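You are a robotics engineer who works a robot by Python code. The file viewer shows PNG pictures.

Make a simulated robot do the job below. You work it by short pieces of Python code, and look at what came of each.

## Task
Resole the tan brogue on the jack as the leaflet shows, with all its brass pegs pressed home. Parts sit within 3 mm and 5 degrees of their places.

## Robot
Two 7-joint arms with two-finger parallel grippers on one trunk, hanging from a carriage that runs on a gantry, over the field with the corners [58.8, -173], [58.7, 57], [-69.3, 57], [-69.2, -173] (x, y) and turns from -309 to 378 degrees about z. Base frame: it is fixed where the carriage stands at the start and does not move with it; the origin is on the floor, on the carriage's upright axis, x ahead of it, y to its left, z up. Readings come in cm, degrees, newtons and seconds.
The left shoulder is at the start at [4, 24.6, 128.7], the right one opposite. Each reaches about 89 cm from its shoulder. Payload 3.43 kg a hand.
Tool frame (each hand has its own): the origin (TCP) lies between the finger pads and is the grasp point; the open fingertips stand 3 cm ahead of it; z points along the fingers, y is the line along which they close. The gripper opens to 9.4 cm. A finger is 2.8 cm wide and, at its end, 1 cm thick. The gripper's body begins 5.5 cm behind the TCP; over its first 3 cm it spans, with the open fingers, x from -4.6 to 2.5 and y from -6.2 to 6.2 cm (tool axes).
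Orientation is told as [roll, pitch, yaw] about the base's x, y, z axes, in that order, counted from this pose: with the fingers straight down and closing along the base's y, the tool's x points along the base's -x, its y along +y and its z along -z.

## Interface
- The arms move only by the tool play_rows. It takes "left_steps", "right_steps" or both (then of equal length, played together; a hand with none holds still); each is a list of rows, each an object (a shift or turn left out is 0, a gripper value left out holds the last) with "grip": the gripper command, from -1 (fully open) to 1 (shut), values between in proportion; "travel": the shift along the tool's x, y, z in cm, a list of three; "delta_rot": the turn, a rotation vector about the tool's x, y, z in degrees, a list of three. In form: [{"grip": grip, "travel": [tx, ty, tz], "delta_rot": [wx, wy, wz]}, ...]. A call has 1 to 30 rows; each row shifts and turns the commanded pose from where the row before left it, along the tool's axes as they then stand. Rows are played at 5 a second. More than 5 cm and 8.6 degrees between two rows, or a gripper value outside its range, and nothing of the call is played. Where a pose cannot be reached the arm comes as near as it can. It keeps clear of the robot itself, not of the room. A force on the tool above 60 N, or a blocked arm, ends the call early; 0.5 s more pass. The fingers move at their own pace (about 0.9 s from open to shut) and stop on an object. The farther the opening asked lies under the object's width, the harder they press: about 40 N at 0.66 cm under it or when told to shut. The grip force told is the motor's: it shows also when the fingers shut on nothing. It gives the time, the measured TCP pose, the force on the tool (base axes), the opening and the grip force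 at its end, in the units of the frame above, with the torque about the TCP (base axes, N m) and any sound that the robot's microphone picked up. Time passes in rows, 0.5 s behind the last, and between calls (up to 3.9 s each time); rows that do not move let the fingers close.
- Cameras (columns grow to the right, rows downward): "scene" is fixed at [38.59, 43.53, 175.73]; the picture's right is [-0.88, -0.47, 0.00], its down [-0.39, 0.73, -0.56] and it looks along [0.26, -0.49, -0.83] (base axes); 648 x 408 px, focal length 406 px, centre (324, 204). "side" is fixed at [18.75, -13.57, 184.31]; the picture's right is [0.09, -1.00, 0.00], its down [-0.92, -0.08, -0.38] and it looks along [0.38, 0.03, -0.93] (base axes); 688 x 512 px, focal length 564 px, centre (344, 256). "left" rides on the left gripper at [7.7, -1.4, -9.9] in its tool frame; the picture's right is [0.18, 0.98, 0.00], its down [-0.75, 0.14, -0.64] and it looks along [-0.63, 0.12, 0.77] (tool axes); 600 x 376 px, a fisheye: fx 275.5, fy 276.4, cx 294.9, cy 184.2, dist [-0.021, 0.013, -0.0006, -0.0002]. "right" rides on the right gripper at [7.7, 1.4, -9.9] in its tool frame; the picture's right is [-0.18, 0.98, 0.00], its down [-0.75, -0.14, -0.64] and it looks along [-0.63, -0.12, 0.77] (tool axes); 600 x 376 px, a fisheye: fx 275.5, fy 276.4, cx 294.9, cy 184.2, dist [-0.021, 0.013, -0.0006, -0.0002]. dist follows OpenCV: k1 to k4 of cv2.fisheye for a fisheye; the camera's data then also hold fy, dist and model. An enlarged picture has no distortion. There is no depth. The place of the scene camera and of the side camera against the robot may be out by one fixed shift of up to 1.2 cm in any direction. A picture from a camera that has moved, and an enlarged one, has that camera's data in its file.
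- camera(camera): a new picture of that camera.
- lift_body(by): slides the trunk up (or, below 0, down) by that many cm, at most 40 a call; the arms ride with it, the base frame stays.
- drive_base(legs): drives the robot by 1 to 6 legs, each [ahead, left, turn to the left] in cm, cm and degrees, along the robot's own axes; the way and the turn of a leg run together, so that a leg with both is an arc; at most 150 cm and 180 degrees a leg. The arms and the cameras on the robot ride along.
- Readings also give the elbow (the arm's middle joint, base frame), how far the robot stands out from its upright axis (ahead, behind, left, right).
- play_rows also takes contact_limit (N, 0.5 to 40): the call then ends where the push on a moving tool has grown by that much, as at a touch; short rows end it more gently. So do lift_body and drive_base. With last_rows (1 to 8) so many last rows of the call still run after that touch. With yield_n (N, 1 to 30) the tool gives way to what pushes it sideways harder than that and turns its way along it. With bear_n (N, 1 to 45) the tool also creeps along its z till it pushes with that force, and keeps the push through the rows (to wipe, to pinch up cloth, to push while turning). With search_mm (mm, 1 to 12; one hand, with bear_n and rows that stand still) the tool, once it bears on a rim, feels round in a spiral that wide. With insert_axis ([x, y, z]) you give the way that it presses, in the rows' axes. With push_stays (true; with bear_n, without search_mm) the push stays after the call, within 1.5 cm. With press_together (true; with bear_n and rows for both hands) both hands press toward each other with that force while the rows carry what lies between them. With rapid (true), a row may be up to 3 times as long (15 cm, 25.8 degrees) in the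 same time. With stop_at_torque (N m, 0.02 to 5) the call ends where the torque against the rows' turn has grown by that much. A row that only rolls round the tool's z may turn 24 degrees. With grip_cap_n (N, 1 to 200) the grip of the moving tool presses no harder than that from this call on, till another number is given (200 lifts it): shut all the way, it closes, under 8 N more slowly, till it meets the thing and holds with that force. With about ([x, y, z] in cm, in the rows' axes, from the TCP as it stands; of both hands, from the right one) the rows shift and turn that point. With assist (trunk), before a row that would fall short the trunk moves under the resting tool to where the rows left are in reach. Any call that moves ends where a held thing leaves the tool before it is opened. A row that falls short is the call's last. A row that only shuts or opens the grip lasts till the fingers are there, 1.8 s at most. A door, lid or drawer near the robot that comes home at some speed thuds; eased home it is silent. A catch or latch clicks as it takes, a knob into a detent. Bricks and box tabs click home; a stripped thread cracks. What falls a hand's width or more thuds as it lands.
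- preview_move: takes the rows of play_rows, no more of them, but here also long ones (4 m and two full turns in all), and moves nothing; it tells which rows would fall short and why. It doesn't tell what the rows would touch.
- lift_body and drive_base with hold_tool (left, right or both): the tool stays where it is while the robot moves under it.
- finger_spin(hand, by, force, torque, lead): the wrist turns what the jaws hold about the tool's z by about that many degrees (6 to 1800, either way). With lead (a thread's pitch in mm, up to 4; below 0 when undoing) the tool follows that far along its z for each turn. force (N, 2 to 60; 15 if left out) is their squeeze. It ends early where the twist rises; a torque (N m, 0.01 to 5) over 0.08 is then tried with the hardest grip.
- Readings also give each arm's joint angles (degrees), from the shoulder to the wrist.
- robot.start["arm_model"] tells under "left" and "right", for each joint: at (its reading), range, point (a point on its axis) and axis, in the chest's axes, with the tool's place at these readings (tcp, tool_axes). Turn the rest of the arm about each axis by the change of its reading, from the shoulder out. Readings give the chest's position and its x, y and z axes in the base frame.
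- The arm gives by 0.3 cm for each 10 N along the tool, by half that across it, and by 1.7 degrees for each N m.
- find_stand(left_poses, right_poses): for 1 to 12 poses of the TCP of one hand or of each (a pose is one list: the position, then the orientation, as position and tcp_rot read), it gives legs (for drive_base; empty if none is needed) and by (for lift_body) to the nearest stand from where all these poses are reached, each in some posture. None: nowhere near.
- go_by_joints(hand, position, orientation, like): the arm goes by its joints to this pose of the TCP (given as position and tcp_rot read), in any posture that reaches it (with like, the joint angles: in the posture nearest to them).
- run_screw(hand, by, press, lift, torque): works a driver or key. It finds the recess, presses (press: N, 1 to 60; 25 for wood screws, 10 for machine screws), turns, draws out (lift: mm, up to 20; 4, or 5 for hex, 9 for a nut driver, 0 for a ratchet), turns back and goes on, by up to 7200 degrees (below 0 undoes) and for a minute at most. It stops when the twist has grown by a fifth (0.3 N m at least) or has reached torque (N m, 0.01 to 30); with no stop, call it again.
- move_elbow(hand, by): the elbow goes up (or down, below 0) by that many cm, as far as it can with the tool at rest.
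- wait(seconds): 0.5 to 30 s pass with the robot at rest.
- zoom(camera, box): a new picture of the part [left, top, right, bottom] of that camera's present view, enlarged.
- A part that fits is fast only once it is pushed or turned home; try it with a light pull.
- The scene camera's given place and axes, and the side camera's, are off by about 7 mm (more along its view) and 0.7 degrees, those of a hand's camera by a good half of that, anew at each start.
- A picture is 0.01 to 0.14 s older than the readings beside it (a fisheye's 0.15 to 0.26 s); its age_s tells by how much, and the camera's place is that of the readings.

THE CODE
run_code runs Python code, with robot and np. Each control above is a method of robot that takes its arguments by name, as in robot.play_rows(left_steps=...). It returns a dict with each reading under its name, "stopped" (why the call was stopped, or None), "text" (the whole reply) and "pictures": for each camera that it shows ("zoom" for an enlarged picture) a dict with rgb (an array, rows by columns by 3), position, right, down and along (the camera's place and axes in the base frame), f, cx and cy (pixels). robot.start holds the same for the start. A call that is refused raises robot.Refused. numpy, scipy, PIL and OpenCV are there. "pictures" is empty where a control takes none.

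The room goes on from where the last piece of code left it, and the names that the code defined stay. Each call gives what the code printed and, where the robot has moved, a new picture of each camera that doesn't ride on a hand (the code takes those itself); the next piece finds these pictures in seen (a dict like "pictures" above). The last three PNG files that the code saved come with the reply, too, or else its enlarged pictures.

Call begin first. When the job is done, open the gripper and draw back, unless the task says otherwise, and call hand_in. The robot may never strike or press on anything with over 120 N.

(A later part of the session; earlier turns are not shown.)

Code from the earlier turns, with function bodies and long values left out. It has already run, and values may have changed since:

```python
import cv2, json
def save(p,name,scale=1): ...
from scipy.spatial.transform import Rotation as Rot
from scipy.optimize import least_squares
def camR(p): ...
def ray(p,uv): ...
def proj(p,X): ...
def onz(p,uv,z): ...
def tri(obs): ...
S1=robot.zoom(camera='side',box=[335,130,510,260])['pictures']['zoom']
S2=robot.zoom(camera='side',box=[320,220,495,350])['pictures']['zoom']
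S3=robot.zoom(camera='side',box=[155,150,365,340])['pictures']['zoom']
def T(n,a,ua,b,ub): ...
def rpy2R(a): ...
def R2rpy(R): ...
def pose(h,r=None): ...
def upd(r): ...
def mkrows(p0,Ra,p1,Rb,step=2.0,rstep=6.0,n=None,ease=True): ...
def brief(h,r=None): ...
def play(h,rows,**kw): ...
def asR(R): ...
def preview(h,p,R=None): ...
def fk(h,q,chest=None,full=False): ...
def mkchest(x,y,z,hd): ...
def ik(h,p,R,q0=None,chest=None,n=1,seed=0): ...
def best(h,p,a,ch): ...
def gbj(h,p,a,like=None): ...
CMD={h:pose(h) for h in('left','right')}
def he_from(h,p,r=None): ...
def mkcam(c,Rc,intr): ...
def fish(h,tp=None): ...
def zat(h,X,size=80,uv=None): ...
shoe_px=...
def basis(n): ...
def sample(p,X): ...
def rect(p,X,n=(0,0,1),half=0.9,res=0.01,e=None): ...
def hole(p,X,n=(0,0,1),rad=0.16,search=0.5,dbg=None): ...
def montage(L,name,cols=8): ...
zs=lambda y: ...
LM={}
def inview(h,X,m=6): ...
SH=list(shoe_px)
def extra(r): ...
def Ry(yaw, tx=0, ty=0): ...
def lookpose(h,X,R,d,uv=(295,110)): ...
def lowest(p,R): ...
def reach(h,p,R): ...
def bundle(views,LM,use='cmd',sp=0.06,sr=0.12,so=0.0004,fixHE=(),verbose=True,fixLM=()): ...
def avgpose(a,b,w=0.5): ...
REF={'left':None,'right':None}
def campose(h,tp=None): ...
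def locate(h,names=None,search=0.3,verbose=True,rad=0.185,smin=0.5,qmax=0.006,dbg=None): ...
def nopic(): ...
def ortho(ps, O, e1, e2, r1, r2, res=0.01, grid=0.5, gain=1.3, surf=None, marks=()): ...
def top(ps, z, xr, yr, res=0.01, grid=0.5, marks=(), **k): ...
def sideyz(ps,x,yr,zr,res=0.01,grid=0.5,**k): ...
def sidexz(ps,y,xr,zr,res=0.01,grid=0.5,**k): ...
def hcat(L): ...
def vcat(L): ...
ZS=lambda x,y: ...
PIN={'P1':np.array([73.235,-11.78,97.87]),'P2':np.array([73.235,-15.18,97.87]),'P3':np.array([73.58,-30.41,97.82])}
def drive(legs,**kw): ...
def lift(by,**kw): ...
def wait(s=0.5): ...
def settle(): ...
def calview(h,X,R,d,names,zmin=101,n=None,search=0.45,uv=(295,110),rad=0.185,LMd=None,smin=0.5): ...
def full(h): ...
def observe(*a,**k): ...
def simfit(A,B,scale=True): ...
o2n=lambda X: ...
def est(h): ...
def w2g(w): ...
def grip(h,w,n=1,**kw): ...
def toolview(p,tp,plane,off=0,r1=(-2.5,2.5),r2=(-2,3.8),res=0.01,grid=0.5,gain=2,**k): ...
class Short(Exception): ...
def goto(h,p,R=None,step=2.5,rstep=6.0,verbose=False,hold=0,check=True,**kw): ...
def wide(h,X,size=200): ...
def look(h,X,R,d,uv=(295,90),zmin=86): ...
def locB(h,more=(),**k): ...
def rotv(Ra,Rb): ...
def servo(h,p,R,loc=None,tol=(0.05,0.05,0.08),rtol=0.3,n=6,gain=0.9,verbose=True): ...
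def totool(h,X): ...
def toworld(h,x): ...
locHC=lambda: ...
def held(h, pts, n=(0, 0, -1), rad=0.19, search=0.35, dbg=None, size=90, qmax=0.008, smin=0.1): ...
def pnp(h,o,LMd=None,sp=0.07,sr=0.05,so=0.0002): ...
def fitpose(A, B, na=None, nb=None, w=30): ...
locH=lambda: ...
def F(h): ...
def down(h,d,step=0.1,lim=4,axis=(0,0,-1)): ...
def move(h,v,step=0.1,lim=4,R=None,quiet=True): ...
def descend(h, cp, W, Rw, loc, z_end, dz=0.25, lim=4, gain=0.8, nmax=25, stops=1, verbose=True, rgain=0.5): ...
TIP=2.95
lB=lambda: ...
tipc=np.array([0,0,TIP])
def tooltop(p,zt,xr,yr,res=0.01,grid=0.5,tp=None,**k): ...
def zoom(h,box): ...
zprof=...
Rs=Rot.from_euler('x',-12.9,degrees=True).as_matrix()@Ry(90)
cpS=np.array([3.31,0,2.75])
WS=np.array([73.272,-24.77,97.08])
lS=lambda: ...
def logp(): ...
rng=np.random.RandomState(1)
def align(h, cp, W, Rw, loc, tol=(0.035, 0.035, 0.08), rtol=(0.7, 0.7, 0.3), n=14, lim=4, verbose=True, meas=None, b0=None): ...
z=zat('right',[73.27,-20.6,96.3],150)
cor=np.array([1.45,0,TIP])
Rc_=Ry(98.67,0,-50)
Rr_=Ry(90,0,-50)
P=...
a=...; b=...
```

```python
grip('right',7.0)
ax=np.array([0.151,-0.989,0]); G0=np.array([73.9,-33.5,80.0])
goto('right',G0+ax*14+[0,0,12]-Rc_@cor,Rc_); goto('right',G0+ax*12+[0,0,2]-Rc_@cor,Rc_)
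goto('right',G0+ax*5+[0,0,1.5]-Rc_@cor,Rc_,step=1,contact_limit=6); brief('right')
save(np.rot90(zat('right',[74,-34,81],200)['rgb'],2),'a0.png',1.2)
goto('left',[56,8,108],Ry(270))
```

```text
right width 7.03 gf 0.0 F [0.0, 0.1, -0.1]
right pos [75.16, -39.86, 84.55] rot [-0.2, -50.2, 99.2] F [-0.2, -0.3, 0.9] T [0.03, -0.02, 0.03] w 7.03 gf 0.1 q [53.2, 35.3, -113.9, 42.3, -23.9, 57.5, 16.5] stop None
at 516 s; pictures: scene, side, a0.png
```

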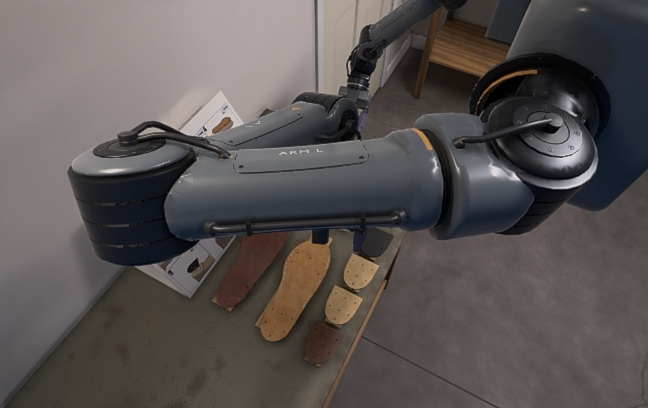

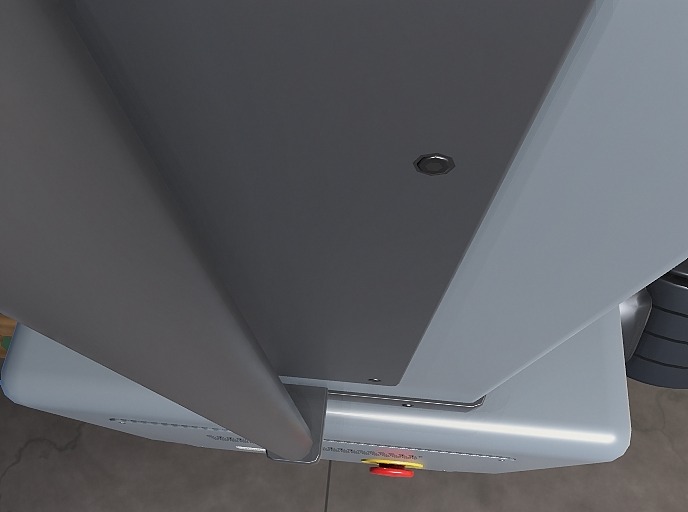

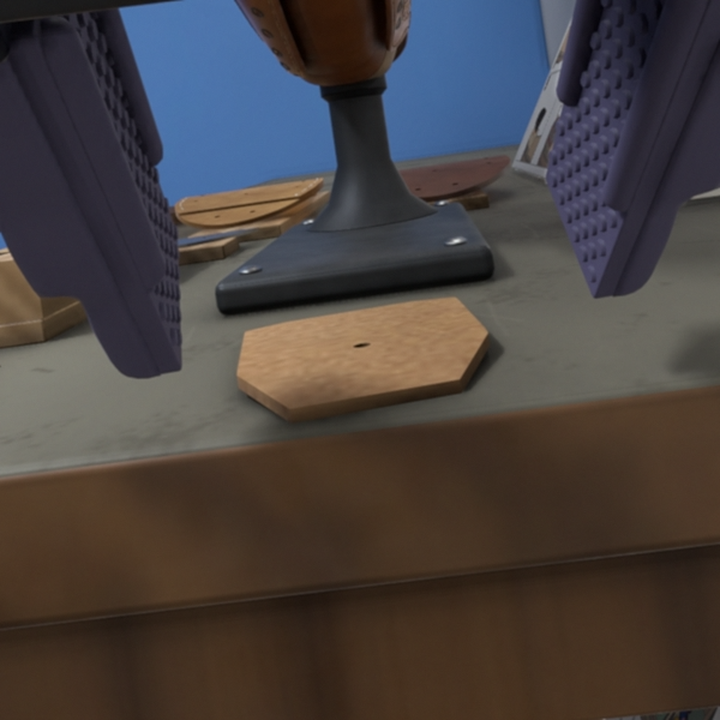

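```python
goto('right',G0+[0,0,0.6]-Rc_@cor,Rc_,step=0.6,contact_limit=5); brief('right')
for i in range(6):
    if not move('right',[0,0,-0.2],lim=3): break
settle(); print('corner',toworld('right',cor),F('right'))
grip('right',0,n=3,grip_cap_n=15); settle(); brief('right')
a0=np.rot90(zat('right',toworld('right',cor),170)['rgb'],2)
move('right',[0,0,0.7],lim=5,step=0.2); settle(); brief('right')
a1=np.rot90(zat('right',toworld('right',cor),170)['rgb'],2); save(hcat([a0,a1]),'a0.png')
```

```text
right pos [74.47, -34.62, 83.63] rot [-0.2, -50.2, 99.2] F [0.5, -0.2, -0.1] T [-0.02, -0.01, 0.0] w 7.03 gf 0.0 q [51.8, 34.4, -110.4, 48.3, -24.2, 49.8, 17.9] stop None
corner [ 74.086 -33.526  80.146] [0.4 0.1 0. ]
right width 5.41 gf 12.1 F [0.2, -0.1, -0.2]
right pos [74.36, -34.87, 83.15] rot [-0.1, -50.2, 99.2] F [-0.4, -1.3, 0.4] T [0.0, 0.0, 0.0] w 5.41 gf 12.4 q [51.1, 33.0, -110.7, 45.6, -23.8, 51.2, 17.7] stop None
right pos [74.34, -34.95, 83.62] rot [-0.1, -50.2, 99.2] F [0.0, 0.6, -1.1] T [0.02, -0.02, 0.06] w 5.41 gf 11.9 q [51.8, 34.5, -110.4, 48.2, -24.4, 50.1, 17.6] stop None
at 529 s; pictures: scene, side, a0.png
```

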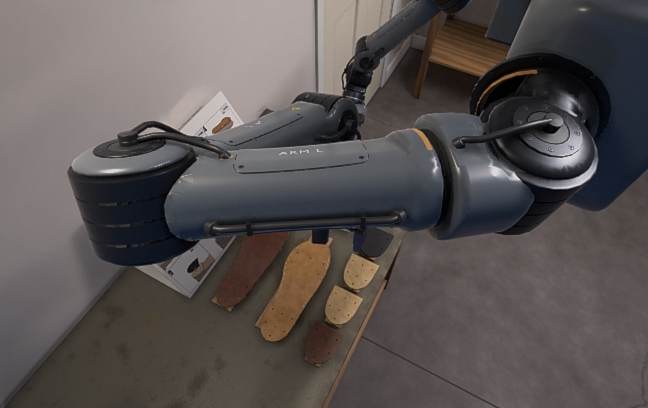

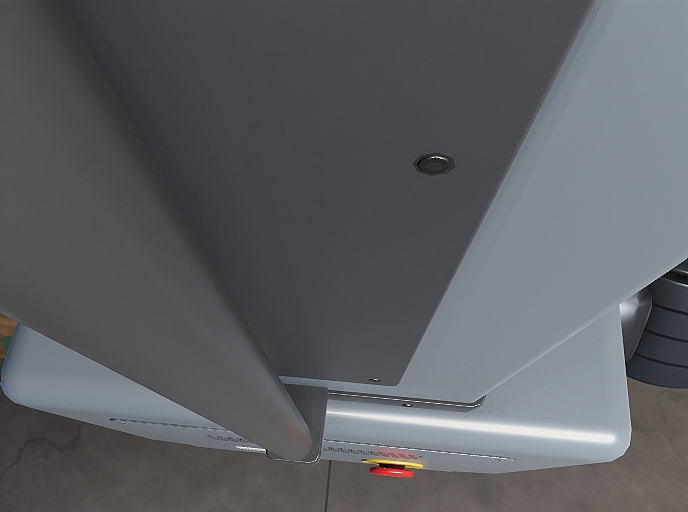

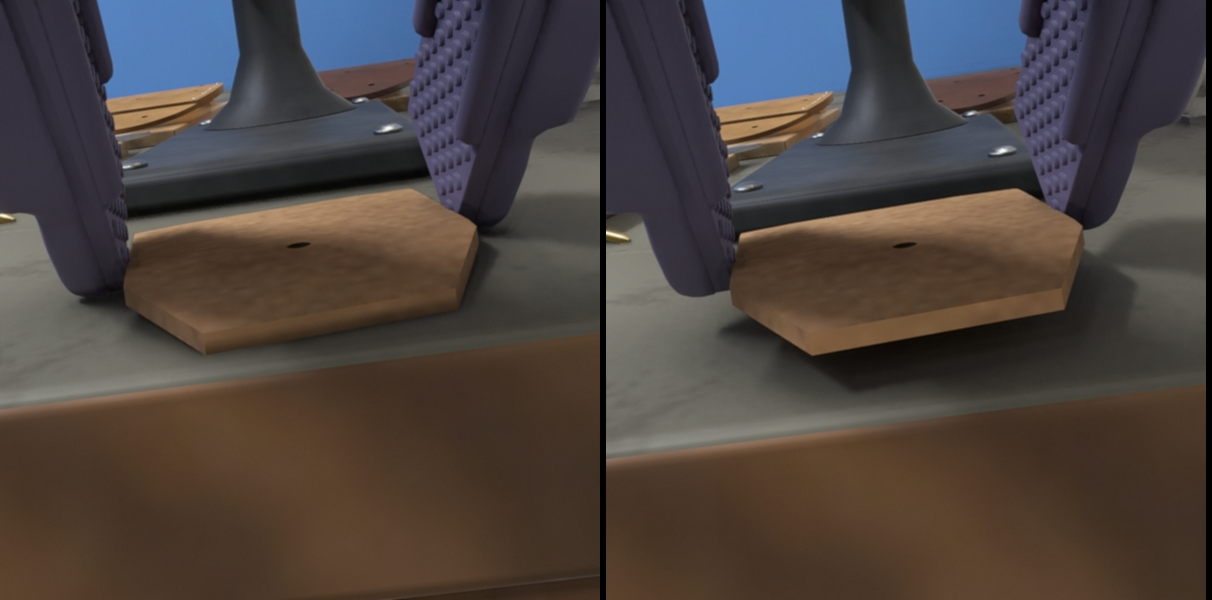

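```python
goto('right',G0+[0,-0.5,1.7]-Rc_@cor,Rc_,step=0.5,contact_limit=6)
goto('right',np.array([64,-34,81.9])-Rc_@cor,Rc_,step=1,contact_limit=6)
Rr_=Ry(89.5,0,-50)
goto('right',np.array([57.6,-32.45,81.9])-Rr_@cor,Rr_,step=1,contact_limit=6); settle(); print(toworld('right',cor))
a0=np.rot90(zat('right',toworld('right',cor),170)['rgb'],2)
for i in range(6):
    dz=toworld('right',cor)[2]-80.95
    if dz<0.06 or not move('right',[0,0,-min(dz,0.3)],lim=3): break
    settle()
print(toworld('right',cor),F('right'))
a1=np.rot90(zat('right',toworld('right',cor),170)['rgb'],2); save(hcat([a0,a1]),'a0.png')
```

```text
[ 57.688 -32.616  81.75 ]
[ 57.683 -32.487  81.008] [-0.6  0.2  0.6]
at 545 s; pictures: scene, side, a0.png
```

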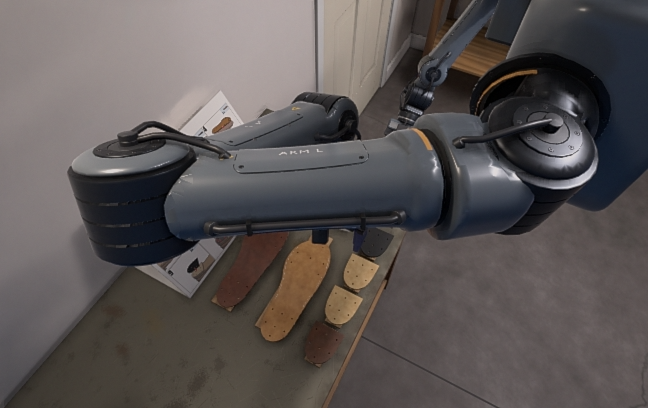

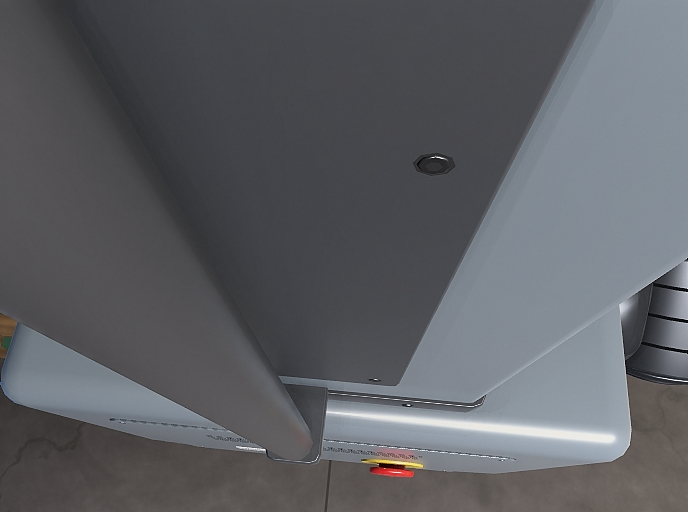

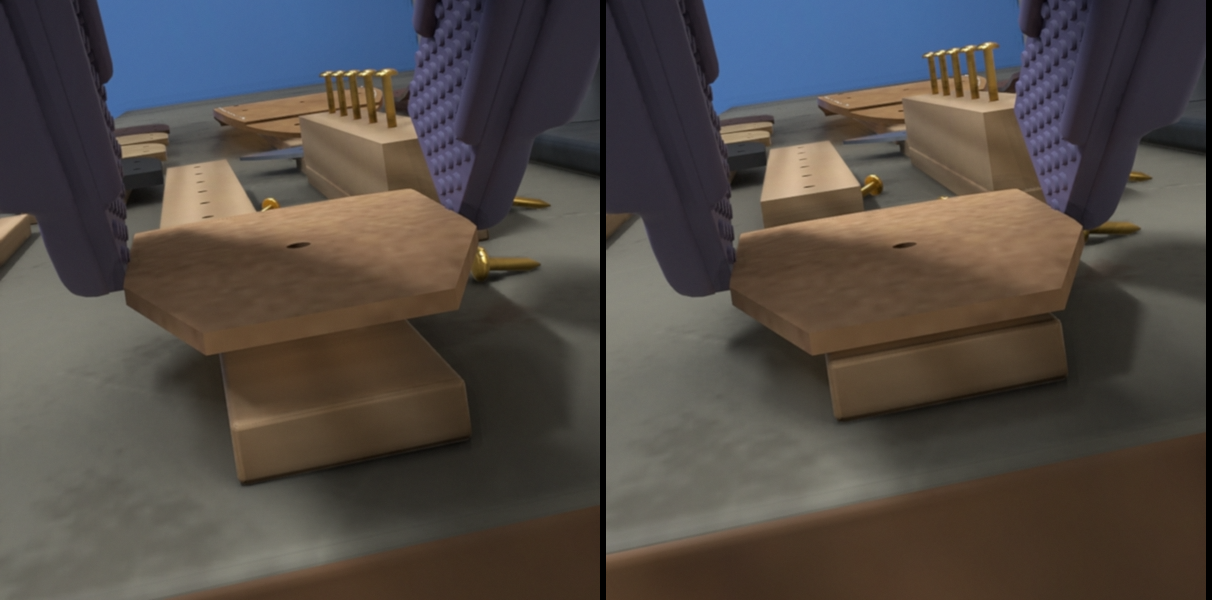

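```python
move('right',[0,0,-0.12],lim=3); grip('right',6.8,n=3); goto('right',CMD['right'][0]+[0,0,4],step=1)
goto('right',[57.7,-32.5,91],Ry(60)); locB('right'); za=zat('right',[57.7,-32.5,81.2],130); da=hole(za,[57.7,-33.5,81.24],rad=0.19,search=0.7)
goto('right',[57.7,-32.5,89],Ry(90,0,10)); locB('right'); zb=zat('right',[57.7,-32.5,81.2],150); db=hole(zb,[57.7,-33.5,81.24],rad=0.19,search=0.7)
FC,e=tri([(za,da['uv']),(zb,db['uv'])]); print(FC,e)
save(top(zb,FC[2],(54,61.5),(-37.5,-27.5),0.01,0.5),'a0.png')
```

```text
right width 6.78 gf 0.0 F [0.3, 1.3, -0.1]
  !! off target [ 0.22 -0.36 -0.41] 0.3
locate: nothing
  !! off target [ 0.3  -0.27 -0.25] 0.32
locate right 1 true-cmd [ 0.121 -0.244 -0.245] [-0.1   0.01  0.21] maxerr mrad 0.02
[ 57.752 -33.893  81.836] [0.033673016294025804, 0.03367301629402446]
at 554 s; pictures: scene, side, a0.png
```

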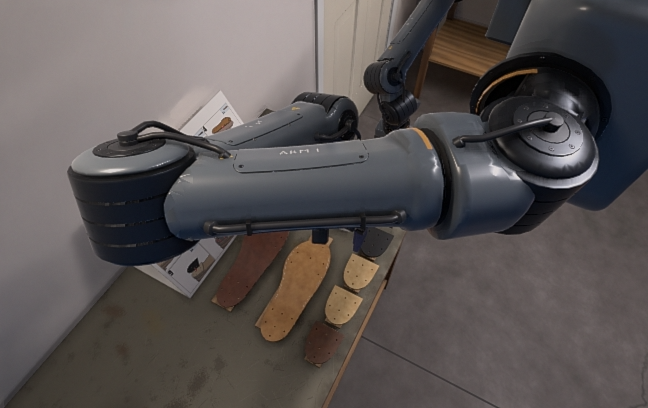

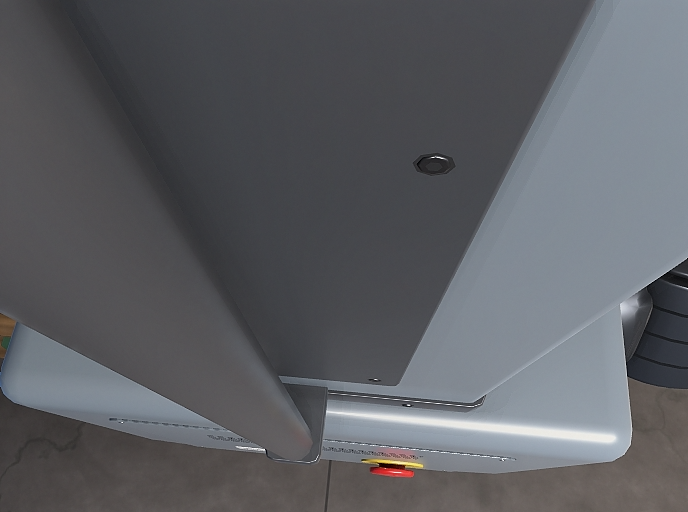

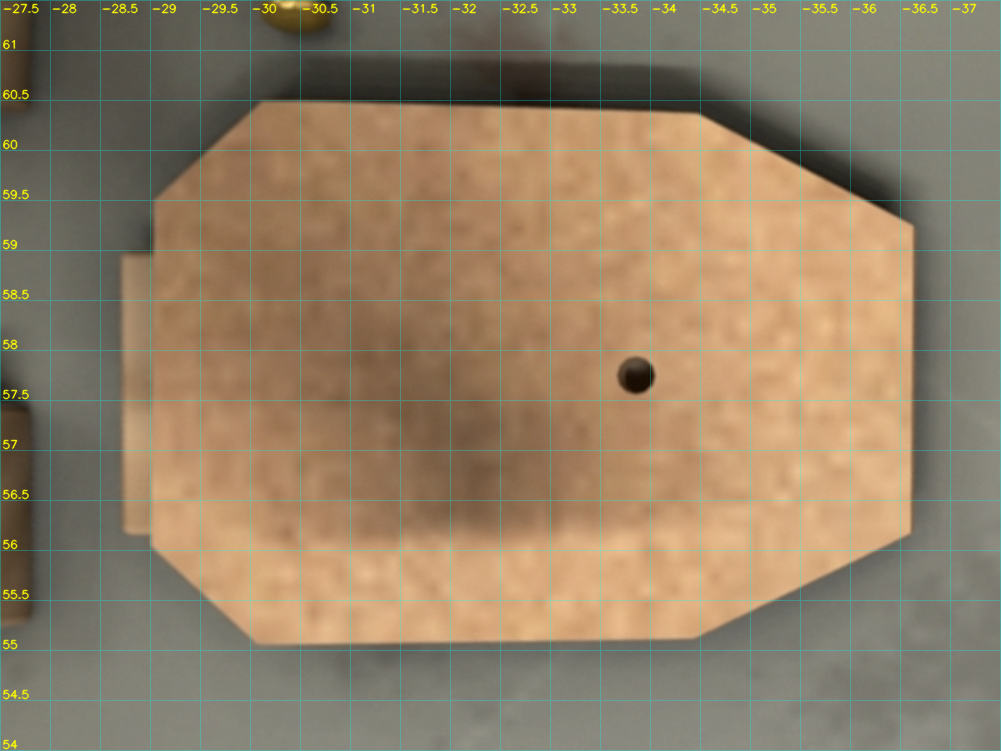

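```python
_goto0=goto
def goto(h,p,R=None,sync=0.6,**kw):
    r=_goto0(h,p,R,**kw)
    if sync and not r.get('stopped'): CMD[h]=avgpose(CMD[h],pose(h),sync)
    return r
CMD['right']=pose('right')
FC=onz(zb,db['uv'],81.27)[0]; print(FC)
Wg=np.array([FC[0],FC[1]+0.95,81.06])
goto('right',Wg+[0,0,TIP+2],Ry(89.8)); goto('right',Wg+[0,0,TIP+0.6],Ry(89.8),step=0.7)
none=lambda:None
align('right',tipc,Wg,Ry(89.8),none,tol=(0.1,0.12,0.04),n=6)
g=held('right',{'P3':totool('right',FC)}); print(g['P3']['x'],g['P3']['r'])
zt=g['P3']['x'][2]
grip('right',0,n=3,grip_cap_n=14)
goto('right',CMD['right'][0]+[0,0,2.5],step=0.7)
g=held('right',{'P3':g['P3']['x']}); print(g['P3']['x'],g['P3']['r']); brief('right')
z=zat('right',toworld('right',[0,0,zt]),170); save(tooltop(z,zt,(-4.5,4.5),(-3.2,3.2),0.008),'a0.png')
```

```text
[ 57.792 -33.707  81.27 ]
align 3 err [ 0.011 -0.014 -0.006] [ 0.2  -0.13  0.11] F [-0.8  0.2 -0.1]
[ 0.886 -0.088  2.749] 0.19405024645005062
right width 5.41 gf 11.4 F [0.6, -0.1, 0.3]
[ 0.925 -0.031  2.749] 0.1933602315217694
right pos [57.77, -32.77, 86.57] rot [-0.2, 0.0, 89.9] F [0.5, -0.6, -0.6] T [0.05, -0.02, 0.02] w 5.41 gf 11.5 q [51.3, 46.0, -107.3, 106.4, -49.9, -37.3, 50.7] stop None
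at 566 s; pictures: scene, side, a0.png
```

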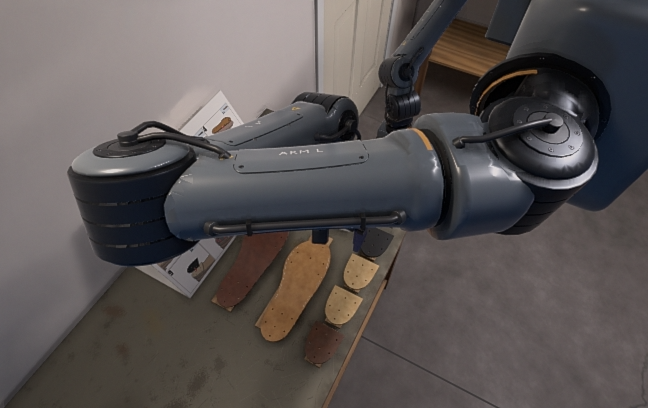

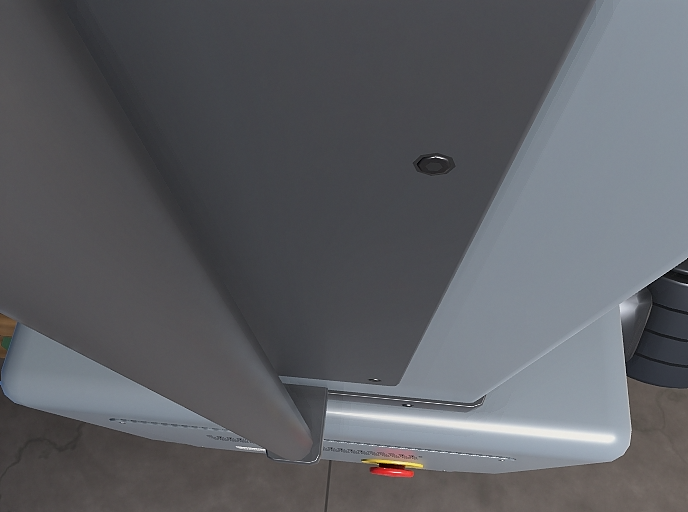

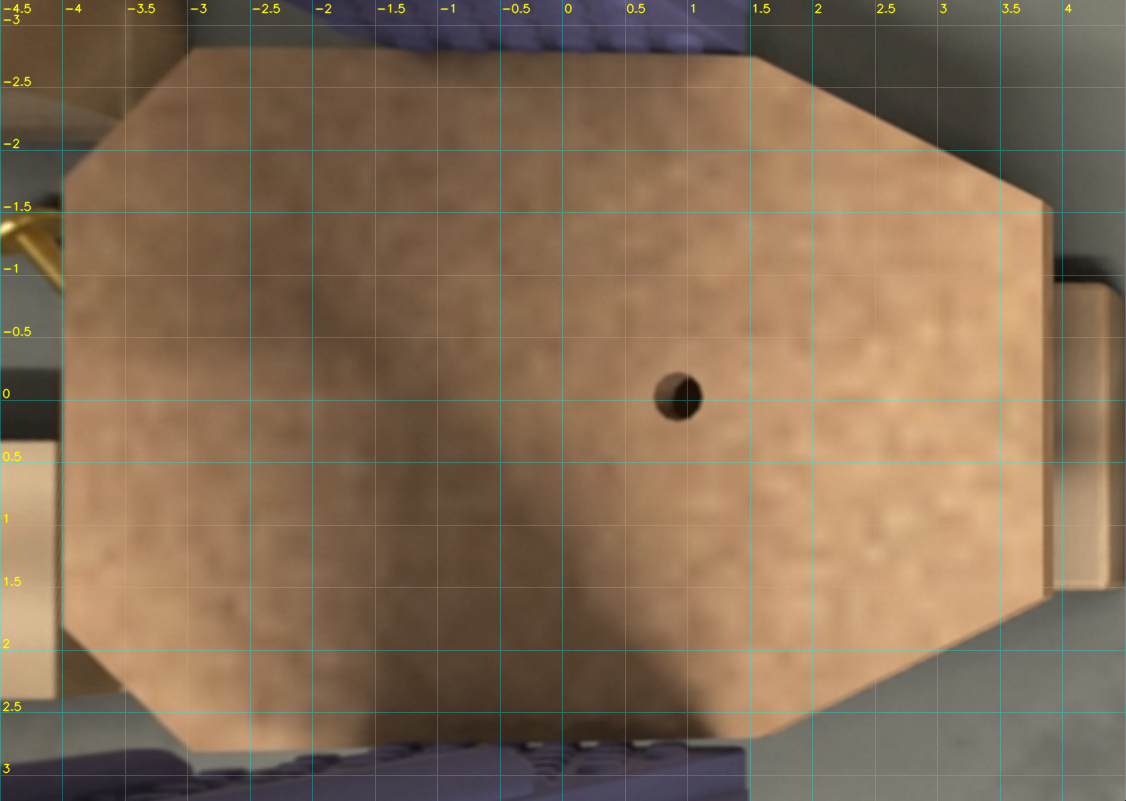

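```python
cpF=g['P3']['x'].copy(); RF=Rot.from_euler('x',0.7,degrees=True).as_matrix()@Ry(90.1)
goto('right',[58,-32.5,104]); goto('right',np.array([73.626,-30.375,100.2])-RF@cpF,RF)
R=Ry(270,0,-20); p=lookpose('left',[73.6,-27,98],R,28,(295,120)); print(p)
goto('left',[66,0,112],R); goto('left',p,R)
def stereo(cp,n=(0,0,-1),rad=0.19,holder='right',obs='left',search=0.4):
    Xw=toworld(holder,cp); nw=est(holder)[1]@np.array(n,float)
    za=zat(holder,Xw,70); zb=zat(obs,Xw,50); da=hole(za,Xw,nw,rad,search); db=hole(zb,Xw,nw,rad,search)
    X,e=tri([(za,da['uv']),(zb,db['uv'])]); return totool(holder,X),e,da['q'],db['q']
o=locate('right'); print(list(o)); o=locate('left'); print(list(o))
print(stereo(cpF),cpF)
save(np.rot90(zat('left',[73.6,-29,99],130)['rgb'],2),'a0.png')
```

```text
[ 72.607 -17.826 110.226]
locate right 4 true-cmd [-0.014 -0.013 -0.011] [ 0.42  0.2  -0.04] maxerr mrad 0.28
['S2f', 'S2n', 'Tf', 'Tn']
locate left 4 true-cmd [ 0.163 -0.015  0.091] [ 0.02 -0.07  0.12] maxerr mrad 0.2
['S1f', 'S1n', 'S2f', 'S2n']
(array([ 1.007, -0.011,  2.589]), [0.0012717582160178412, 0.0012717582160120427], np.float64(0.0018378427254619467), np.float64(0.0010230681384337714)) [ 0.925 -0.031  2.749]
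at 575 s; pictures: scene, side, a0.png
```

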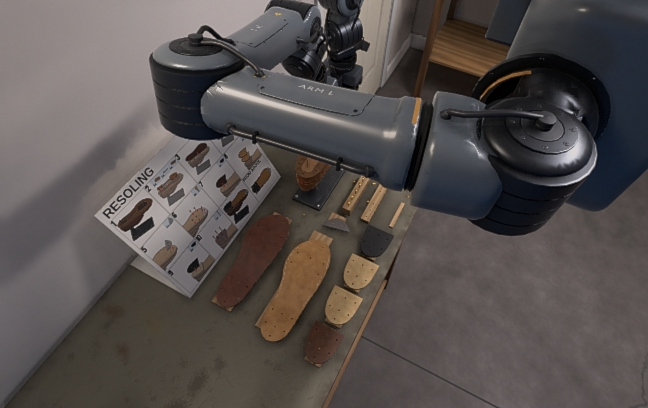

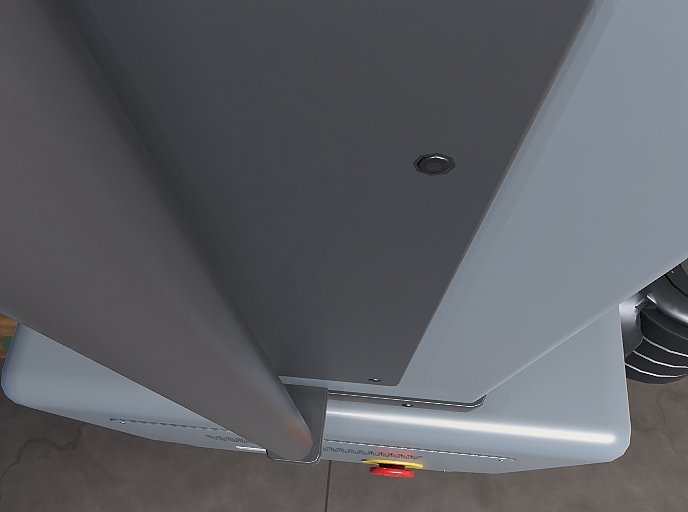

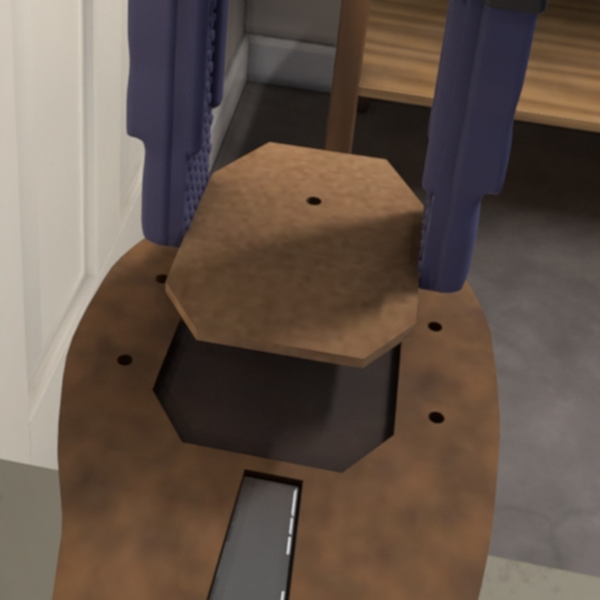

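```python
cpF=np.array([1.007,-0.011,2.589]); lF=lambda:locate('right',['S2f','S2n','Tf','Tn'],verbose=False)
def slide(h,cp,W,Rw,loc,z_end,dz=0.25,lim=4,nmax=25,stops=1,verbose=True,meas=None,g=0.4):
    # lower cp along the upright through W; a gentle sideways correction, by sight in free air and by force in contact
    ns=0
    for i in range(nmax):
        settle()
        if meas is None: loc(); X=toworld(h,cp)
        else: X=meas()
        e=np.r_[np.array(W[:2])-X[:2],0]; f=F(h)
        if verbose: print(' z %.2f'%X[2],'exy',e[:2].round(3),'F',f)
        if X[2]<=z_end+0.04 or ns>=stops: break
        d=min(dz(X[2]) if callable(dz) else dz,X[2]-z_end)
        v=g*e+[0,0,-d]+np.r_[np.clip(f[:2]*(np.abs(f[:2])>1.5)*0.012,-.08,.08),0]
        if not move(h,v,step=0.12 if d<0.45 else 0.25,lim=lim): ns+=1; print(' contact')
    return X,ns
align('right',cpF,[73.626,-30.375,98.38],RF,lF,tol=(0.04,0.04,0.07),rtol=(0.7,0.7,0.25))
X,ns=slide('right',cpF,PIN['P3'],RF,lF,97.2,dz=0.25,lim=5,stops=2)
print(rotv(RF,est('right')[1]))
save(hcat([zat('right',[73.6,-30,97.3],170)['rgb'],np.rot90(zat('left',[73.6,-29,97.5],110)['rgb'],2)]),'a0.png')
```

```text
align 13 err [ 0.011  0.024 -0.051] [-0.31 -0.05 -0.04] F [-0.2 -0.3 -1.1]
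 z 98.43 exy [0.01  0.024] F [-0.2 -0.3 -1.1]
 z 98.20 exy [0.149 0.094] F [ 0.1 -0.5 -0.5]
 z 97.93 exy [0.019 0.018] F [ 0.7 -0.2  0. ]
 z 97.72 exy [ 0.016 -0.023] F [ 1.1 -0.7 -0.1]
 z 97.55 exy [ 0.027 -0.022] F [ 1.7 -0.6  0.7]
 contact
 z 97.45 exy [ 0.016 -0.021] F [-0.6  0.1  0.6]
 contact
 z 97.46 exy [ 0.009 -0.019] F [0.2 1.  0.4]
[-0.398 -0.1   -0.005]
at 604 s; pictures: scene, side, a0.png
```

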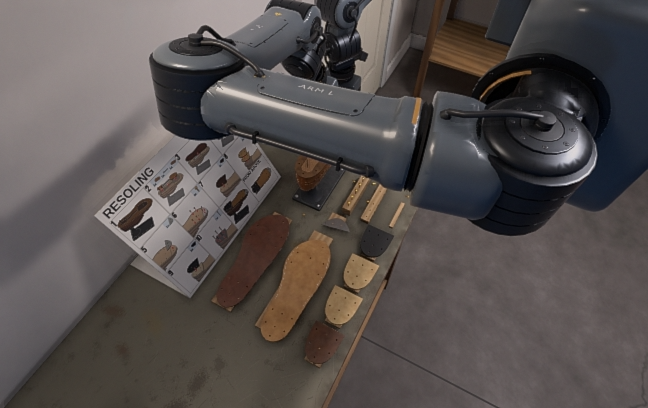

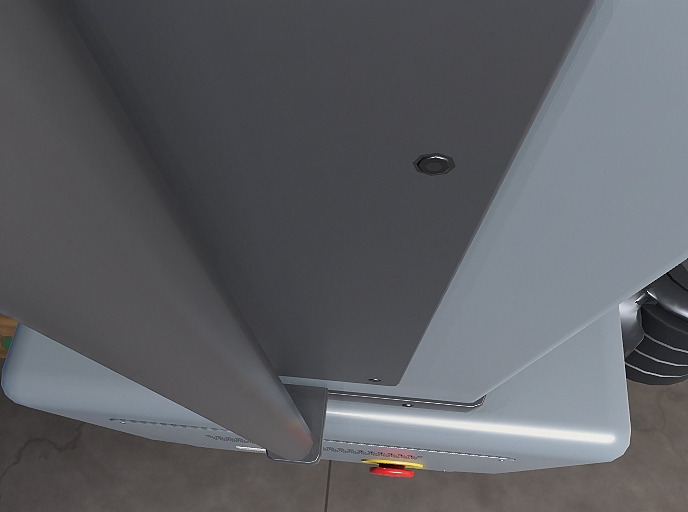

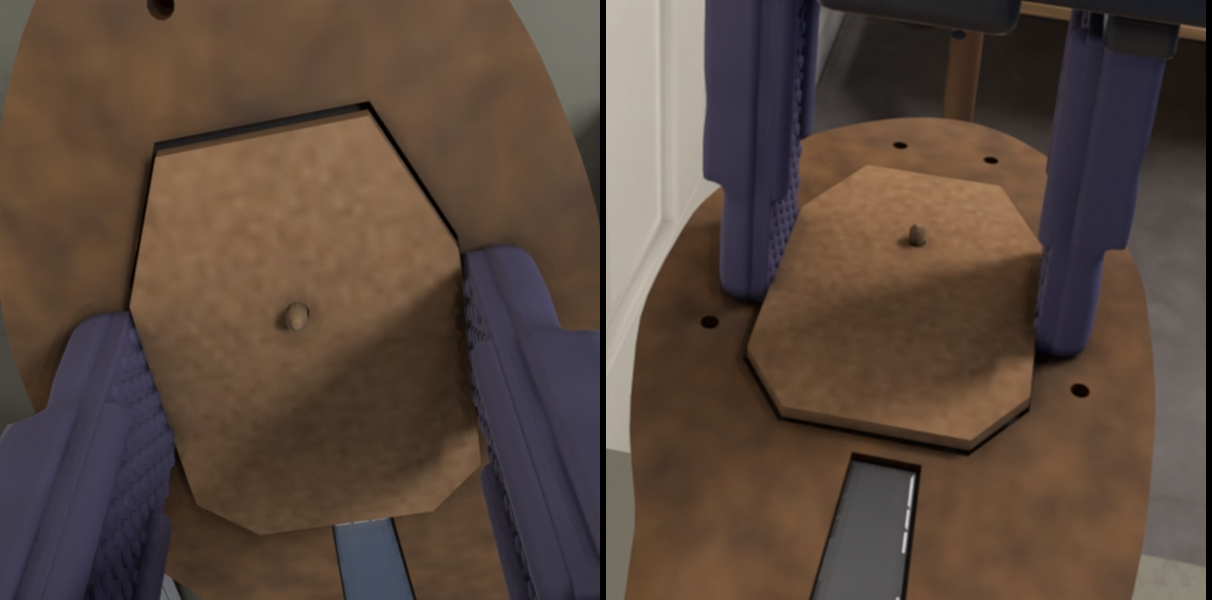

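```python
grip('right',6.6,n=3); goto('right',CMD['right'][0]+[0,0,3],step=1); locate('right')
save(hcat([zat('right',[73.6,-29.5,97.1],150)['rgb'],np.rot90(zat('left',[73.6,-29,97.1],110)['rgb'],2)]),'a0.png')
```

```text
right width 6.62 gf 0.0 F [0.3, -0.2, 0.2]
locate right 6 true-cmd [0.085 0.154 0.004] [0.1  0.19 0.02] maxerr mrad 0.4
at 607 s; pictures: scene, side, a0.png
```

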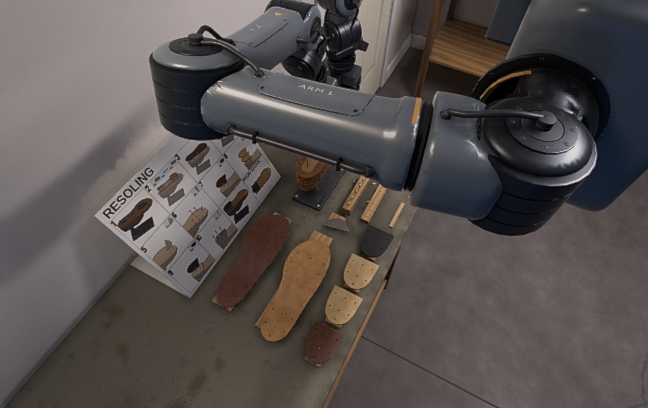

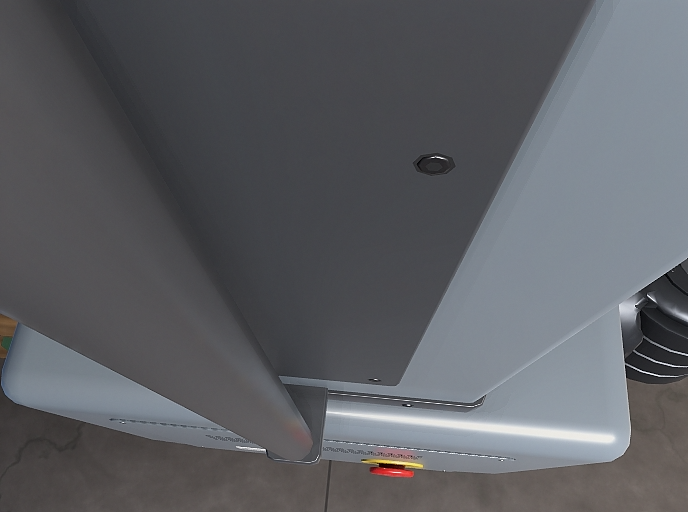

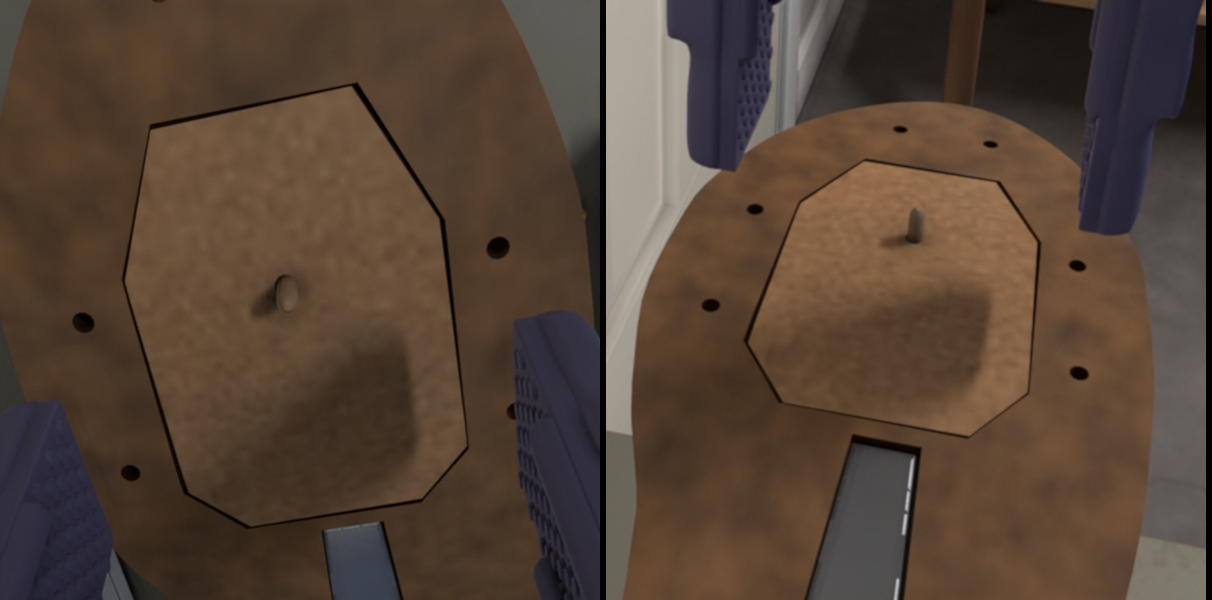

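```python
goto('right',CMD['right'][0]+[0,-3,5]); goto('right',[64,-48,110],Ry(90))
goto('left',[70,0,110],Ry(270)); goto('left',[74,10,100],Ry(270))
PAT={k:LM[k].copy() for k in SH}
PAT['P1']=np.array([73.276,-11.792,95.028]); PAT['P2']=np.array([73.276,-15.187,95.11]); PAT['P3']=np.array([73.626,-30.375,97.106])
ALL=list(PAT)
midpx={'H0':(298,149),'H1f':(361,105),'H1n':(340,203),'P1':(351,154),'H2f':(439,109),'H2n':(418,213),'P2':(429,161),'S1f':(714,85),'S1n':(690,239),'S2f':(787,95),'S2n':(766,243),'P3':(777,169),'Tf':(886,165),'Tn':(880,212)}
outpx={'H0':(191,435),'H1f':(256,385),'H1n':(236,493),'P1':(246,439),'H2f':(338,387),'H2n':(318,502),'P2':(328,444),'S1f':(625,356),'S1n':(603,524),'S2f':(701,364),'S2n':(683,526),'P3':(692,445),'Tf':(807,437),'Tn':(802,488)}
# correct the fixed side camera on points now known
def fitcam(pairs):
    def mk(p,x):
        d=dict(p); Rc=Rot.from_rotvec(x[3:]).as_matrix()@camR(p); d.update(position=np.array(p['position'])+x[:3],right=Rc[:,0],down=Rc[:,1],along=Rc[:,2]); return d
    f=lambda x:np.r_[np.concatenate([proj(mk(p,x),X)[0]-np.array(uv) for p,uv,X in pairs])/0.5,x[:3]/1.2,x[3:]/0.015]
    s=least_squares(f,np.zeros(6)); print('cam fit',s.x,np.abs(s.fun[:-6]).max()*0.5); return lambda p:mk(p,s.x)
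fixS=fitcam([(S1,np.array(v)/1.8,LM[k]) for k,v in shoe_px.items()]+[(S2,np.array(v)/1.8,LM[k]) for k,v in {'B1':(318,461),'B6':(747,498),'HC1':(899,764),'HC2':(1027,775),'TPf':(132,209),'TPn':(139,284)}.items()])
S3c=fixS(S3)
def fitpart(px,zheel=81.1):
    ks=list(px); P=np.array([PAT[k] for k in ks]); c=PAT['H0']; U=np.array([px[k] for k in ks])/1.8
    X0=onz(S3c,U[0],zheel)[0]
    g=lambda x:(P-c)@Rot.from_rotvec(x[3:]).as_matrix().T+X0+x[:3]
    s=least_squares(lambda x:np.r_[(proj(S3c,g(x))-U).ravel()/0.4,x[2]/0.15,x[4]/0.01,(x[3]-0.06)/0.02],np.zeros(6)); print(np.degrees(s.x[3:]),np.abs(s.fun).max()); return dict(zip(ks,g(s.x)))
MID=fitpart(midpx); OUT=fitpart(outpx,81.3)
for k in('H0','P2','P3','Tf'): print(k,MID[k],OUT[k])
VIEWS=[]; cm=(MID['P2']+MID['S1f']+MID['S1n'])/3+[0,3,0]
for yaw,tx,ty,d,dy in[(270,0,0,28,3),(270,0,10,25,-4),(320,0,0,28,0),(200,0,25,26,0),(110,0,5,27,-2),(90,0,10,24,5)]:
    calview('left',cm+[0,dy,0],Ry(yaw,tx,ty),d,ALL,zmin=87,search=0.6,rad=0.19,LMd=MID,smin=0.15)
he,L,D=bundle(VIEWS,MID,'avg',sp=0.05,sr=0.06,fixHE=('left',))
s_,R_,t_=simfit([PAT[k] for k in L],[L[k] for k in L]); print('scale',s_,np.degrees(Rot.from_matrix(R_).as_rotvec()))
for k in L: print(k,L[k],(L[k]-(s_*R_@PAT[k]+t_)).round(3),np.mean([v['obs'][k]['r'] for v in VIEWS if k in v['obs']]).round(3))
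nopic()
```

```text
cam fit [ 2.049  1.032  1.354 -0.004  0.01  -0.001] 1.0105276527686158
[ 2.91   0.369 -0.072] 1.1039205111304184
[2.892 0.502 1.69 ] 1.5919450284174275
H0 [76.324 23.945 81.092] [62.451 25.743 81.381]
P2 [76.318 18.249 80.94 ] [62.619 20.049 81.23 ]
P3 [76.659  2.979 82.16 ] [63.432  4.797 82.453]
Tf [77.696 -1.585 81.375] [64.608  0.267 81.667]
12 7 11 12 12 6 cost 11.4 obs err mrad med/max 0.09077762319608085 0.30656360840171504
pose dev rms [0.022 0.05  0.059] [0.023 0.01  0.031]
left he [  8.006  -1.224 -10.357] +- [0. 0. 0.] drot [0. 0. 0.]
scale 1.0037040798194223 [ 3.176 -0.091 -0.016]
H0 [76.392 24.005 81.265] [-0.    -0.004  0.002] 0.189
H1f [78.847 21.699 81.188] [-0.002 -0.001 -0.005] 0.189
H1n [73.935 21.7   81.187] [ 0.001 -0.002 -0.001] 0.189
H2f [78.998 18.288 81.079] [-0.001 -0.003 -0.008] 0.19
H2n [73.783 18.292 81.084] [ 0.    -0.002  0.003] 0.186
P1 [76.391 21.699 81.187] [-0.001  0.    -0.004] 0.19
P2 [76.389 18.289 81.076] [-0.001 -0.002 -0.008] 0.19
P3 [76.738  2.968 82.263] [0.003 0.008 0.022] 0.179
S1f [80.5    6.159 82.462] [0.004 0.001 0.002] 0.182
S1n [72.928  6.171 82.472] [0.004 0.008 0.019] 0.183
S2f [80.394  2.976 82.278] [-0.001  0.02   0.035] 0.179
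S2n [73.13   2.968 82.254] [0.006 0.008 0.016] 0.182
Tf [77.794 -1.642 81.419] [ 0.008 -0.026 -0.02 ] 0.168
Tn [75.462 -1.622 81.382] [-0.019 -0.005 -0.053] 0.18
at 635 s; pictures: scene, side, none.png
```

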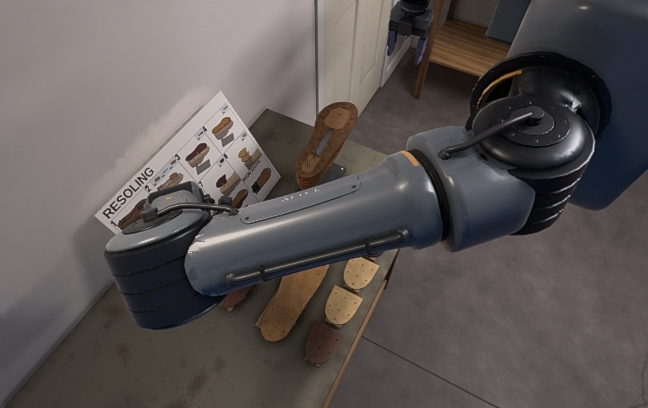

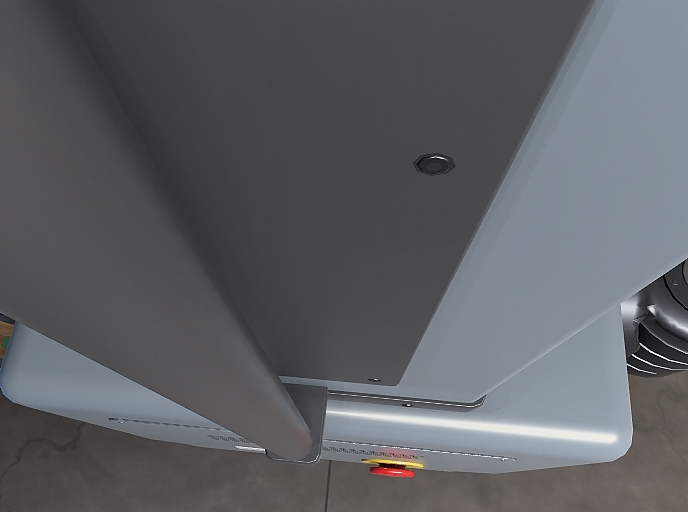

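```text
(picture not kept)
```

```python
c0=np.mean([LM[k] for k in SH],0); sc=lambda X:c0+1.003*(np.array(X)-c0)
for k in SH: LM[k]=sc(LM[k])
PAT={k:sc(v) for k,v in PAT.items()}; PIN={k:sc(v) for k,v in PIN.items()}; TIP=2.98; tipc=np.array([0,0,TIP])
_zp=zprof; zprof=lambda y:c0[2]+1.003*(_zp(c0[1]+(np.asarray(y)-c0[1])/1.003)-c0[2])
tM,RM=fitpose([PAT[k] for k in L],[L[k] for k in L]); MID={k:RM@PAT[k]+tM for k in PAT}
def parttop(ps,t,R,xr=(67,80),yr=(-38,-7),res=0.025,grid=1,dz=0,gain=1.5):
    a=np.arange(max(yr),min(yr),-res); b=np.arange(max(xr),min(xr),-res); A,B=np.meshgrid(a,b)
    X=np.stack([B,A,zprof(A)+dz],-1)@R.T+t; I=np.zeros(A.shape+(3,)); done=np.zeros(A.shape,bool)
    for p in ps:
        J,ok=sample(p,X); m=ok&~done; I[m]=J[m]; done|=ok
    I=np.ascontiguousarray(np.clip(I*gain,0,255).astype(np.uint8)); G=I.copy()
    for v in np.arange(np.ceil(min(yr)),max(yr)+.01,grid): u=int(round((a[0]-v)/res)); cv2.line(G,(u,0),(u,I.shape[0]),(0,255,255),1)
    for v in np.arange(np.ceil(min(xr)),max(xr)+.01,grid): u=int(round((b[0]-v)/res)); cv2.line(G,(0,u),(I.shape[1],u),(0,255,255),1)
    I=cv2.addWeighted(I,0.75,G,0.25,0)
    for v in np.arange(np.ceil(min(yr)),max(yr)+.01,grid): cv2.putText(I,'%g'%v,(int((a[0]-v)/res)+2,12),0,0.38,(255,255,0),1,cv2.LINE_AA)
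    for v in np.arange(np.ceil(min(xr)),max(xr)+.01,grid): cv2.putText(I,'%g'%v,(2,int((b[0]-v)/res)-2),0,0.38,(255,255,0),1,cv2.LINE_AA)
    return I
grip('left',9.4)
look('left',cm+[0,0,0],Ry(270,0,0),32,(295,100),zmin=87)
def locP(h,LMd,names=None,verbose=True,search=0.3,smin=0.12,n=None,rad=0.185):
    REF[h]=None; o=observe(h,names or list(LMd),rad=rad,search=search,LMd=LMd,n=n); o={k:v for k,v in o.items() if v['q']<0.006 and v['s']>smin}
    if not o: print('locP nothing'); return o
    x,e=pnp(h,o,LMd)
    if verbose: print('locP',h,list(o),'true-cmd',(est(h)[0]-CMD[h][0]).round(3),'maxerr',e.max().round(2))
    return o
locP('left',MID)
save(parttop([zat('left',cm+[0,-1,0],240)],tM,RM),'a0.png')
```

```text
left width 9.43 gf 0.1 F [0.9, -0.2, -0.1]
Traceback (most recent call last):
  File "code57", line 20, in <module>
    look('left',cm+[0,0,0],Ry(270,0,0),32,(295,100),zmin=87)
    ~~~~^^^^^^^^^^^^^^^^^^^^^^^^^^^^^^^^^^^^^^^^^^^^^^^^^^^^
  File "code27", line 7, in look
    goto(h,p,R); settle()
    ~~~~^^^^^^^
  File "code52", line 4, in goto
    r=_goto0(h,p,R,**kw)
  File "code26", line 8, in goto
    if not ok: raise Short(t)
               ^^^^^^^^^^^^^^
Short: left hand would fall short: row 2, 3, 4, 5 (row 2: joint 3, 7 at its end (1 is at the shoulder); short by 1.0 cm and 25.0 degrees; another posture of the arm reaches the last pose; with assist the robot looks for a place from which the rows are in reach)
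at 635 s; pictures: scene, side
```

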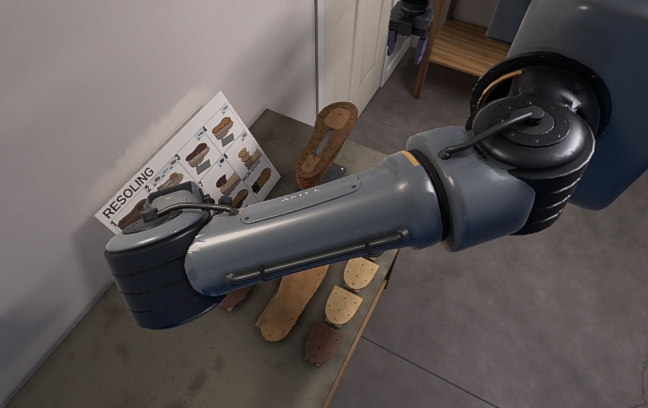

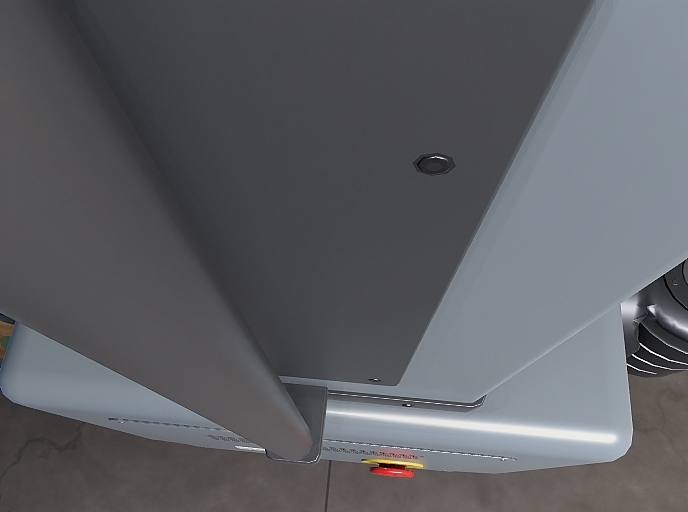

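```python
def locP(h,LMd,names=None,verbose=True,search=0.3,smin=0.12,n=None,rad=0.185):
    REF[h]=None; o=observe(h,names or list(LMd),rad=rad,search=search,LMd=LMd,n=n); o={k:v for k,v in o.items() if v['q']<0.006 and v['s']>smin}
    if not o: print('locP nothing'); return o
    x,e=pnp(h,o,LMd)
    if verbose: print('locP',h,list(o),'true-cmd',(est(h)[0]-CMD[h][0]).round(3),'maxerr',e.max().round(2))
    return o
goto('left',[72,12,96],Ry(180))
look('left',cm+[0,0,0],Ry(270,0,0),32,(295,100),zmin=87)
locP('left',MID)
save(parttop([zat('left',cm+[0,-1,0],240)],tM,RM),'a0.png')
```

```text
locP left ['H0', 'H1f', 'H1n', 'H2f', 'H2n', 'S1f', 'S1n', 'S2f', 'S2n', 'P1', 'P2', 'P3'] true-cmd [ 0.061  0.002 -0.03 ] maxerr 0.33
at 643 s; pictures: scene, side, a0.png
```

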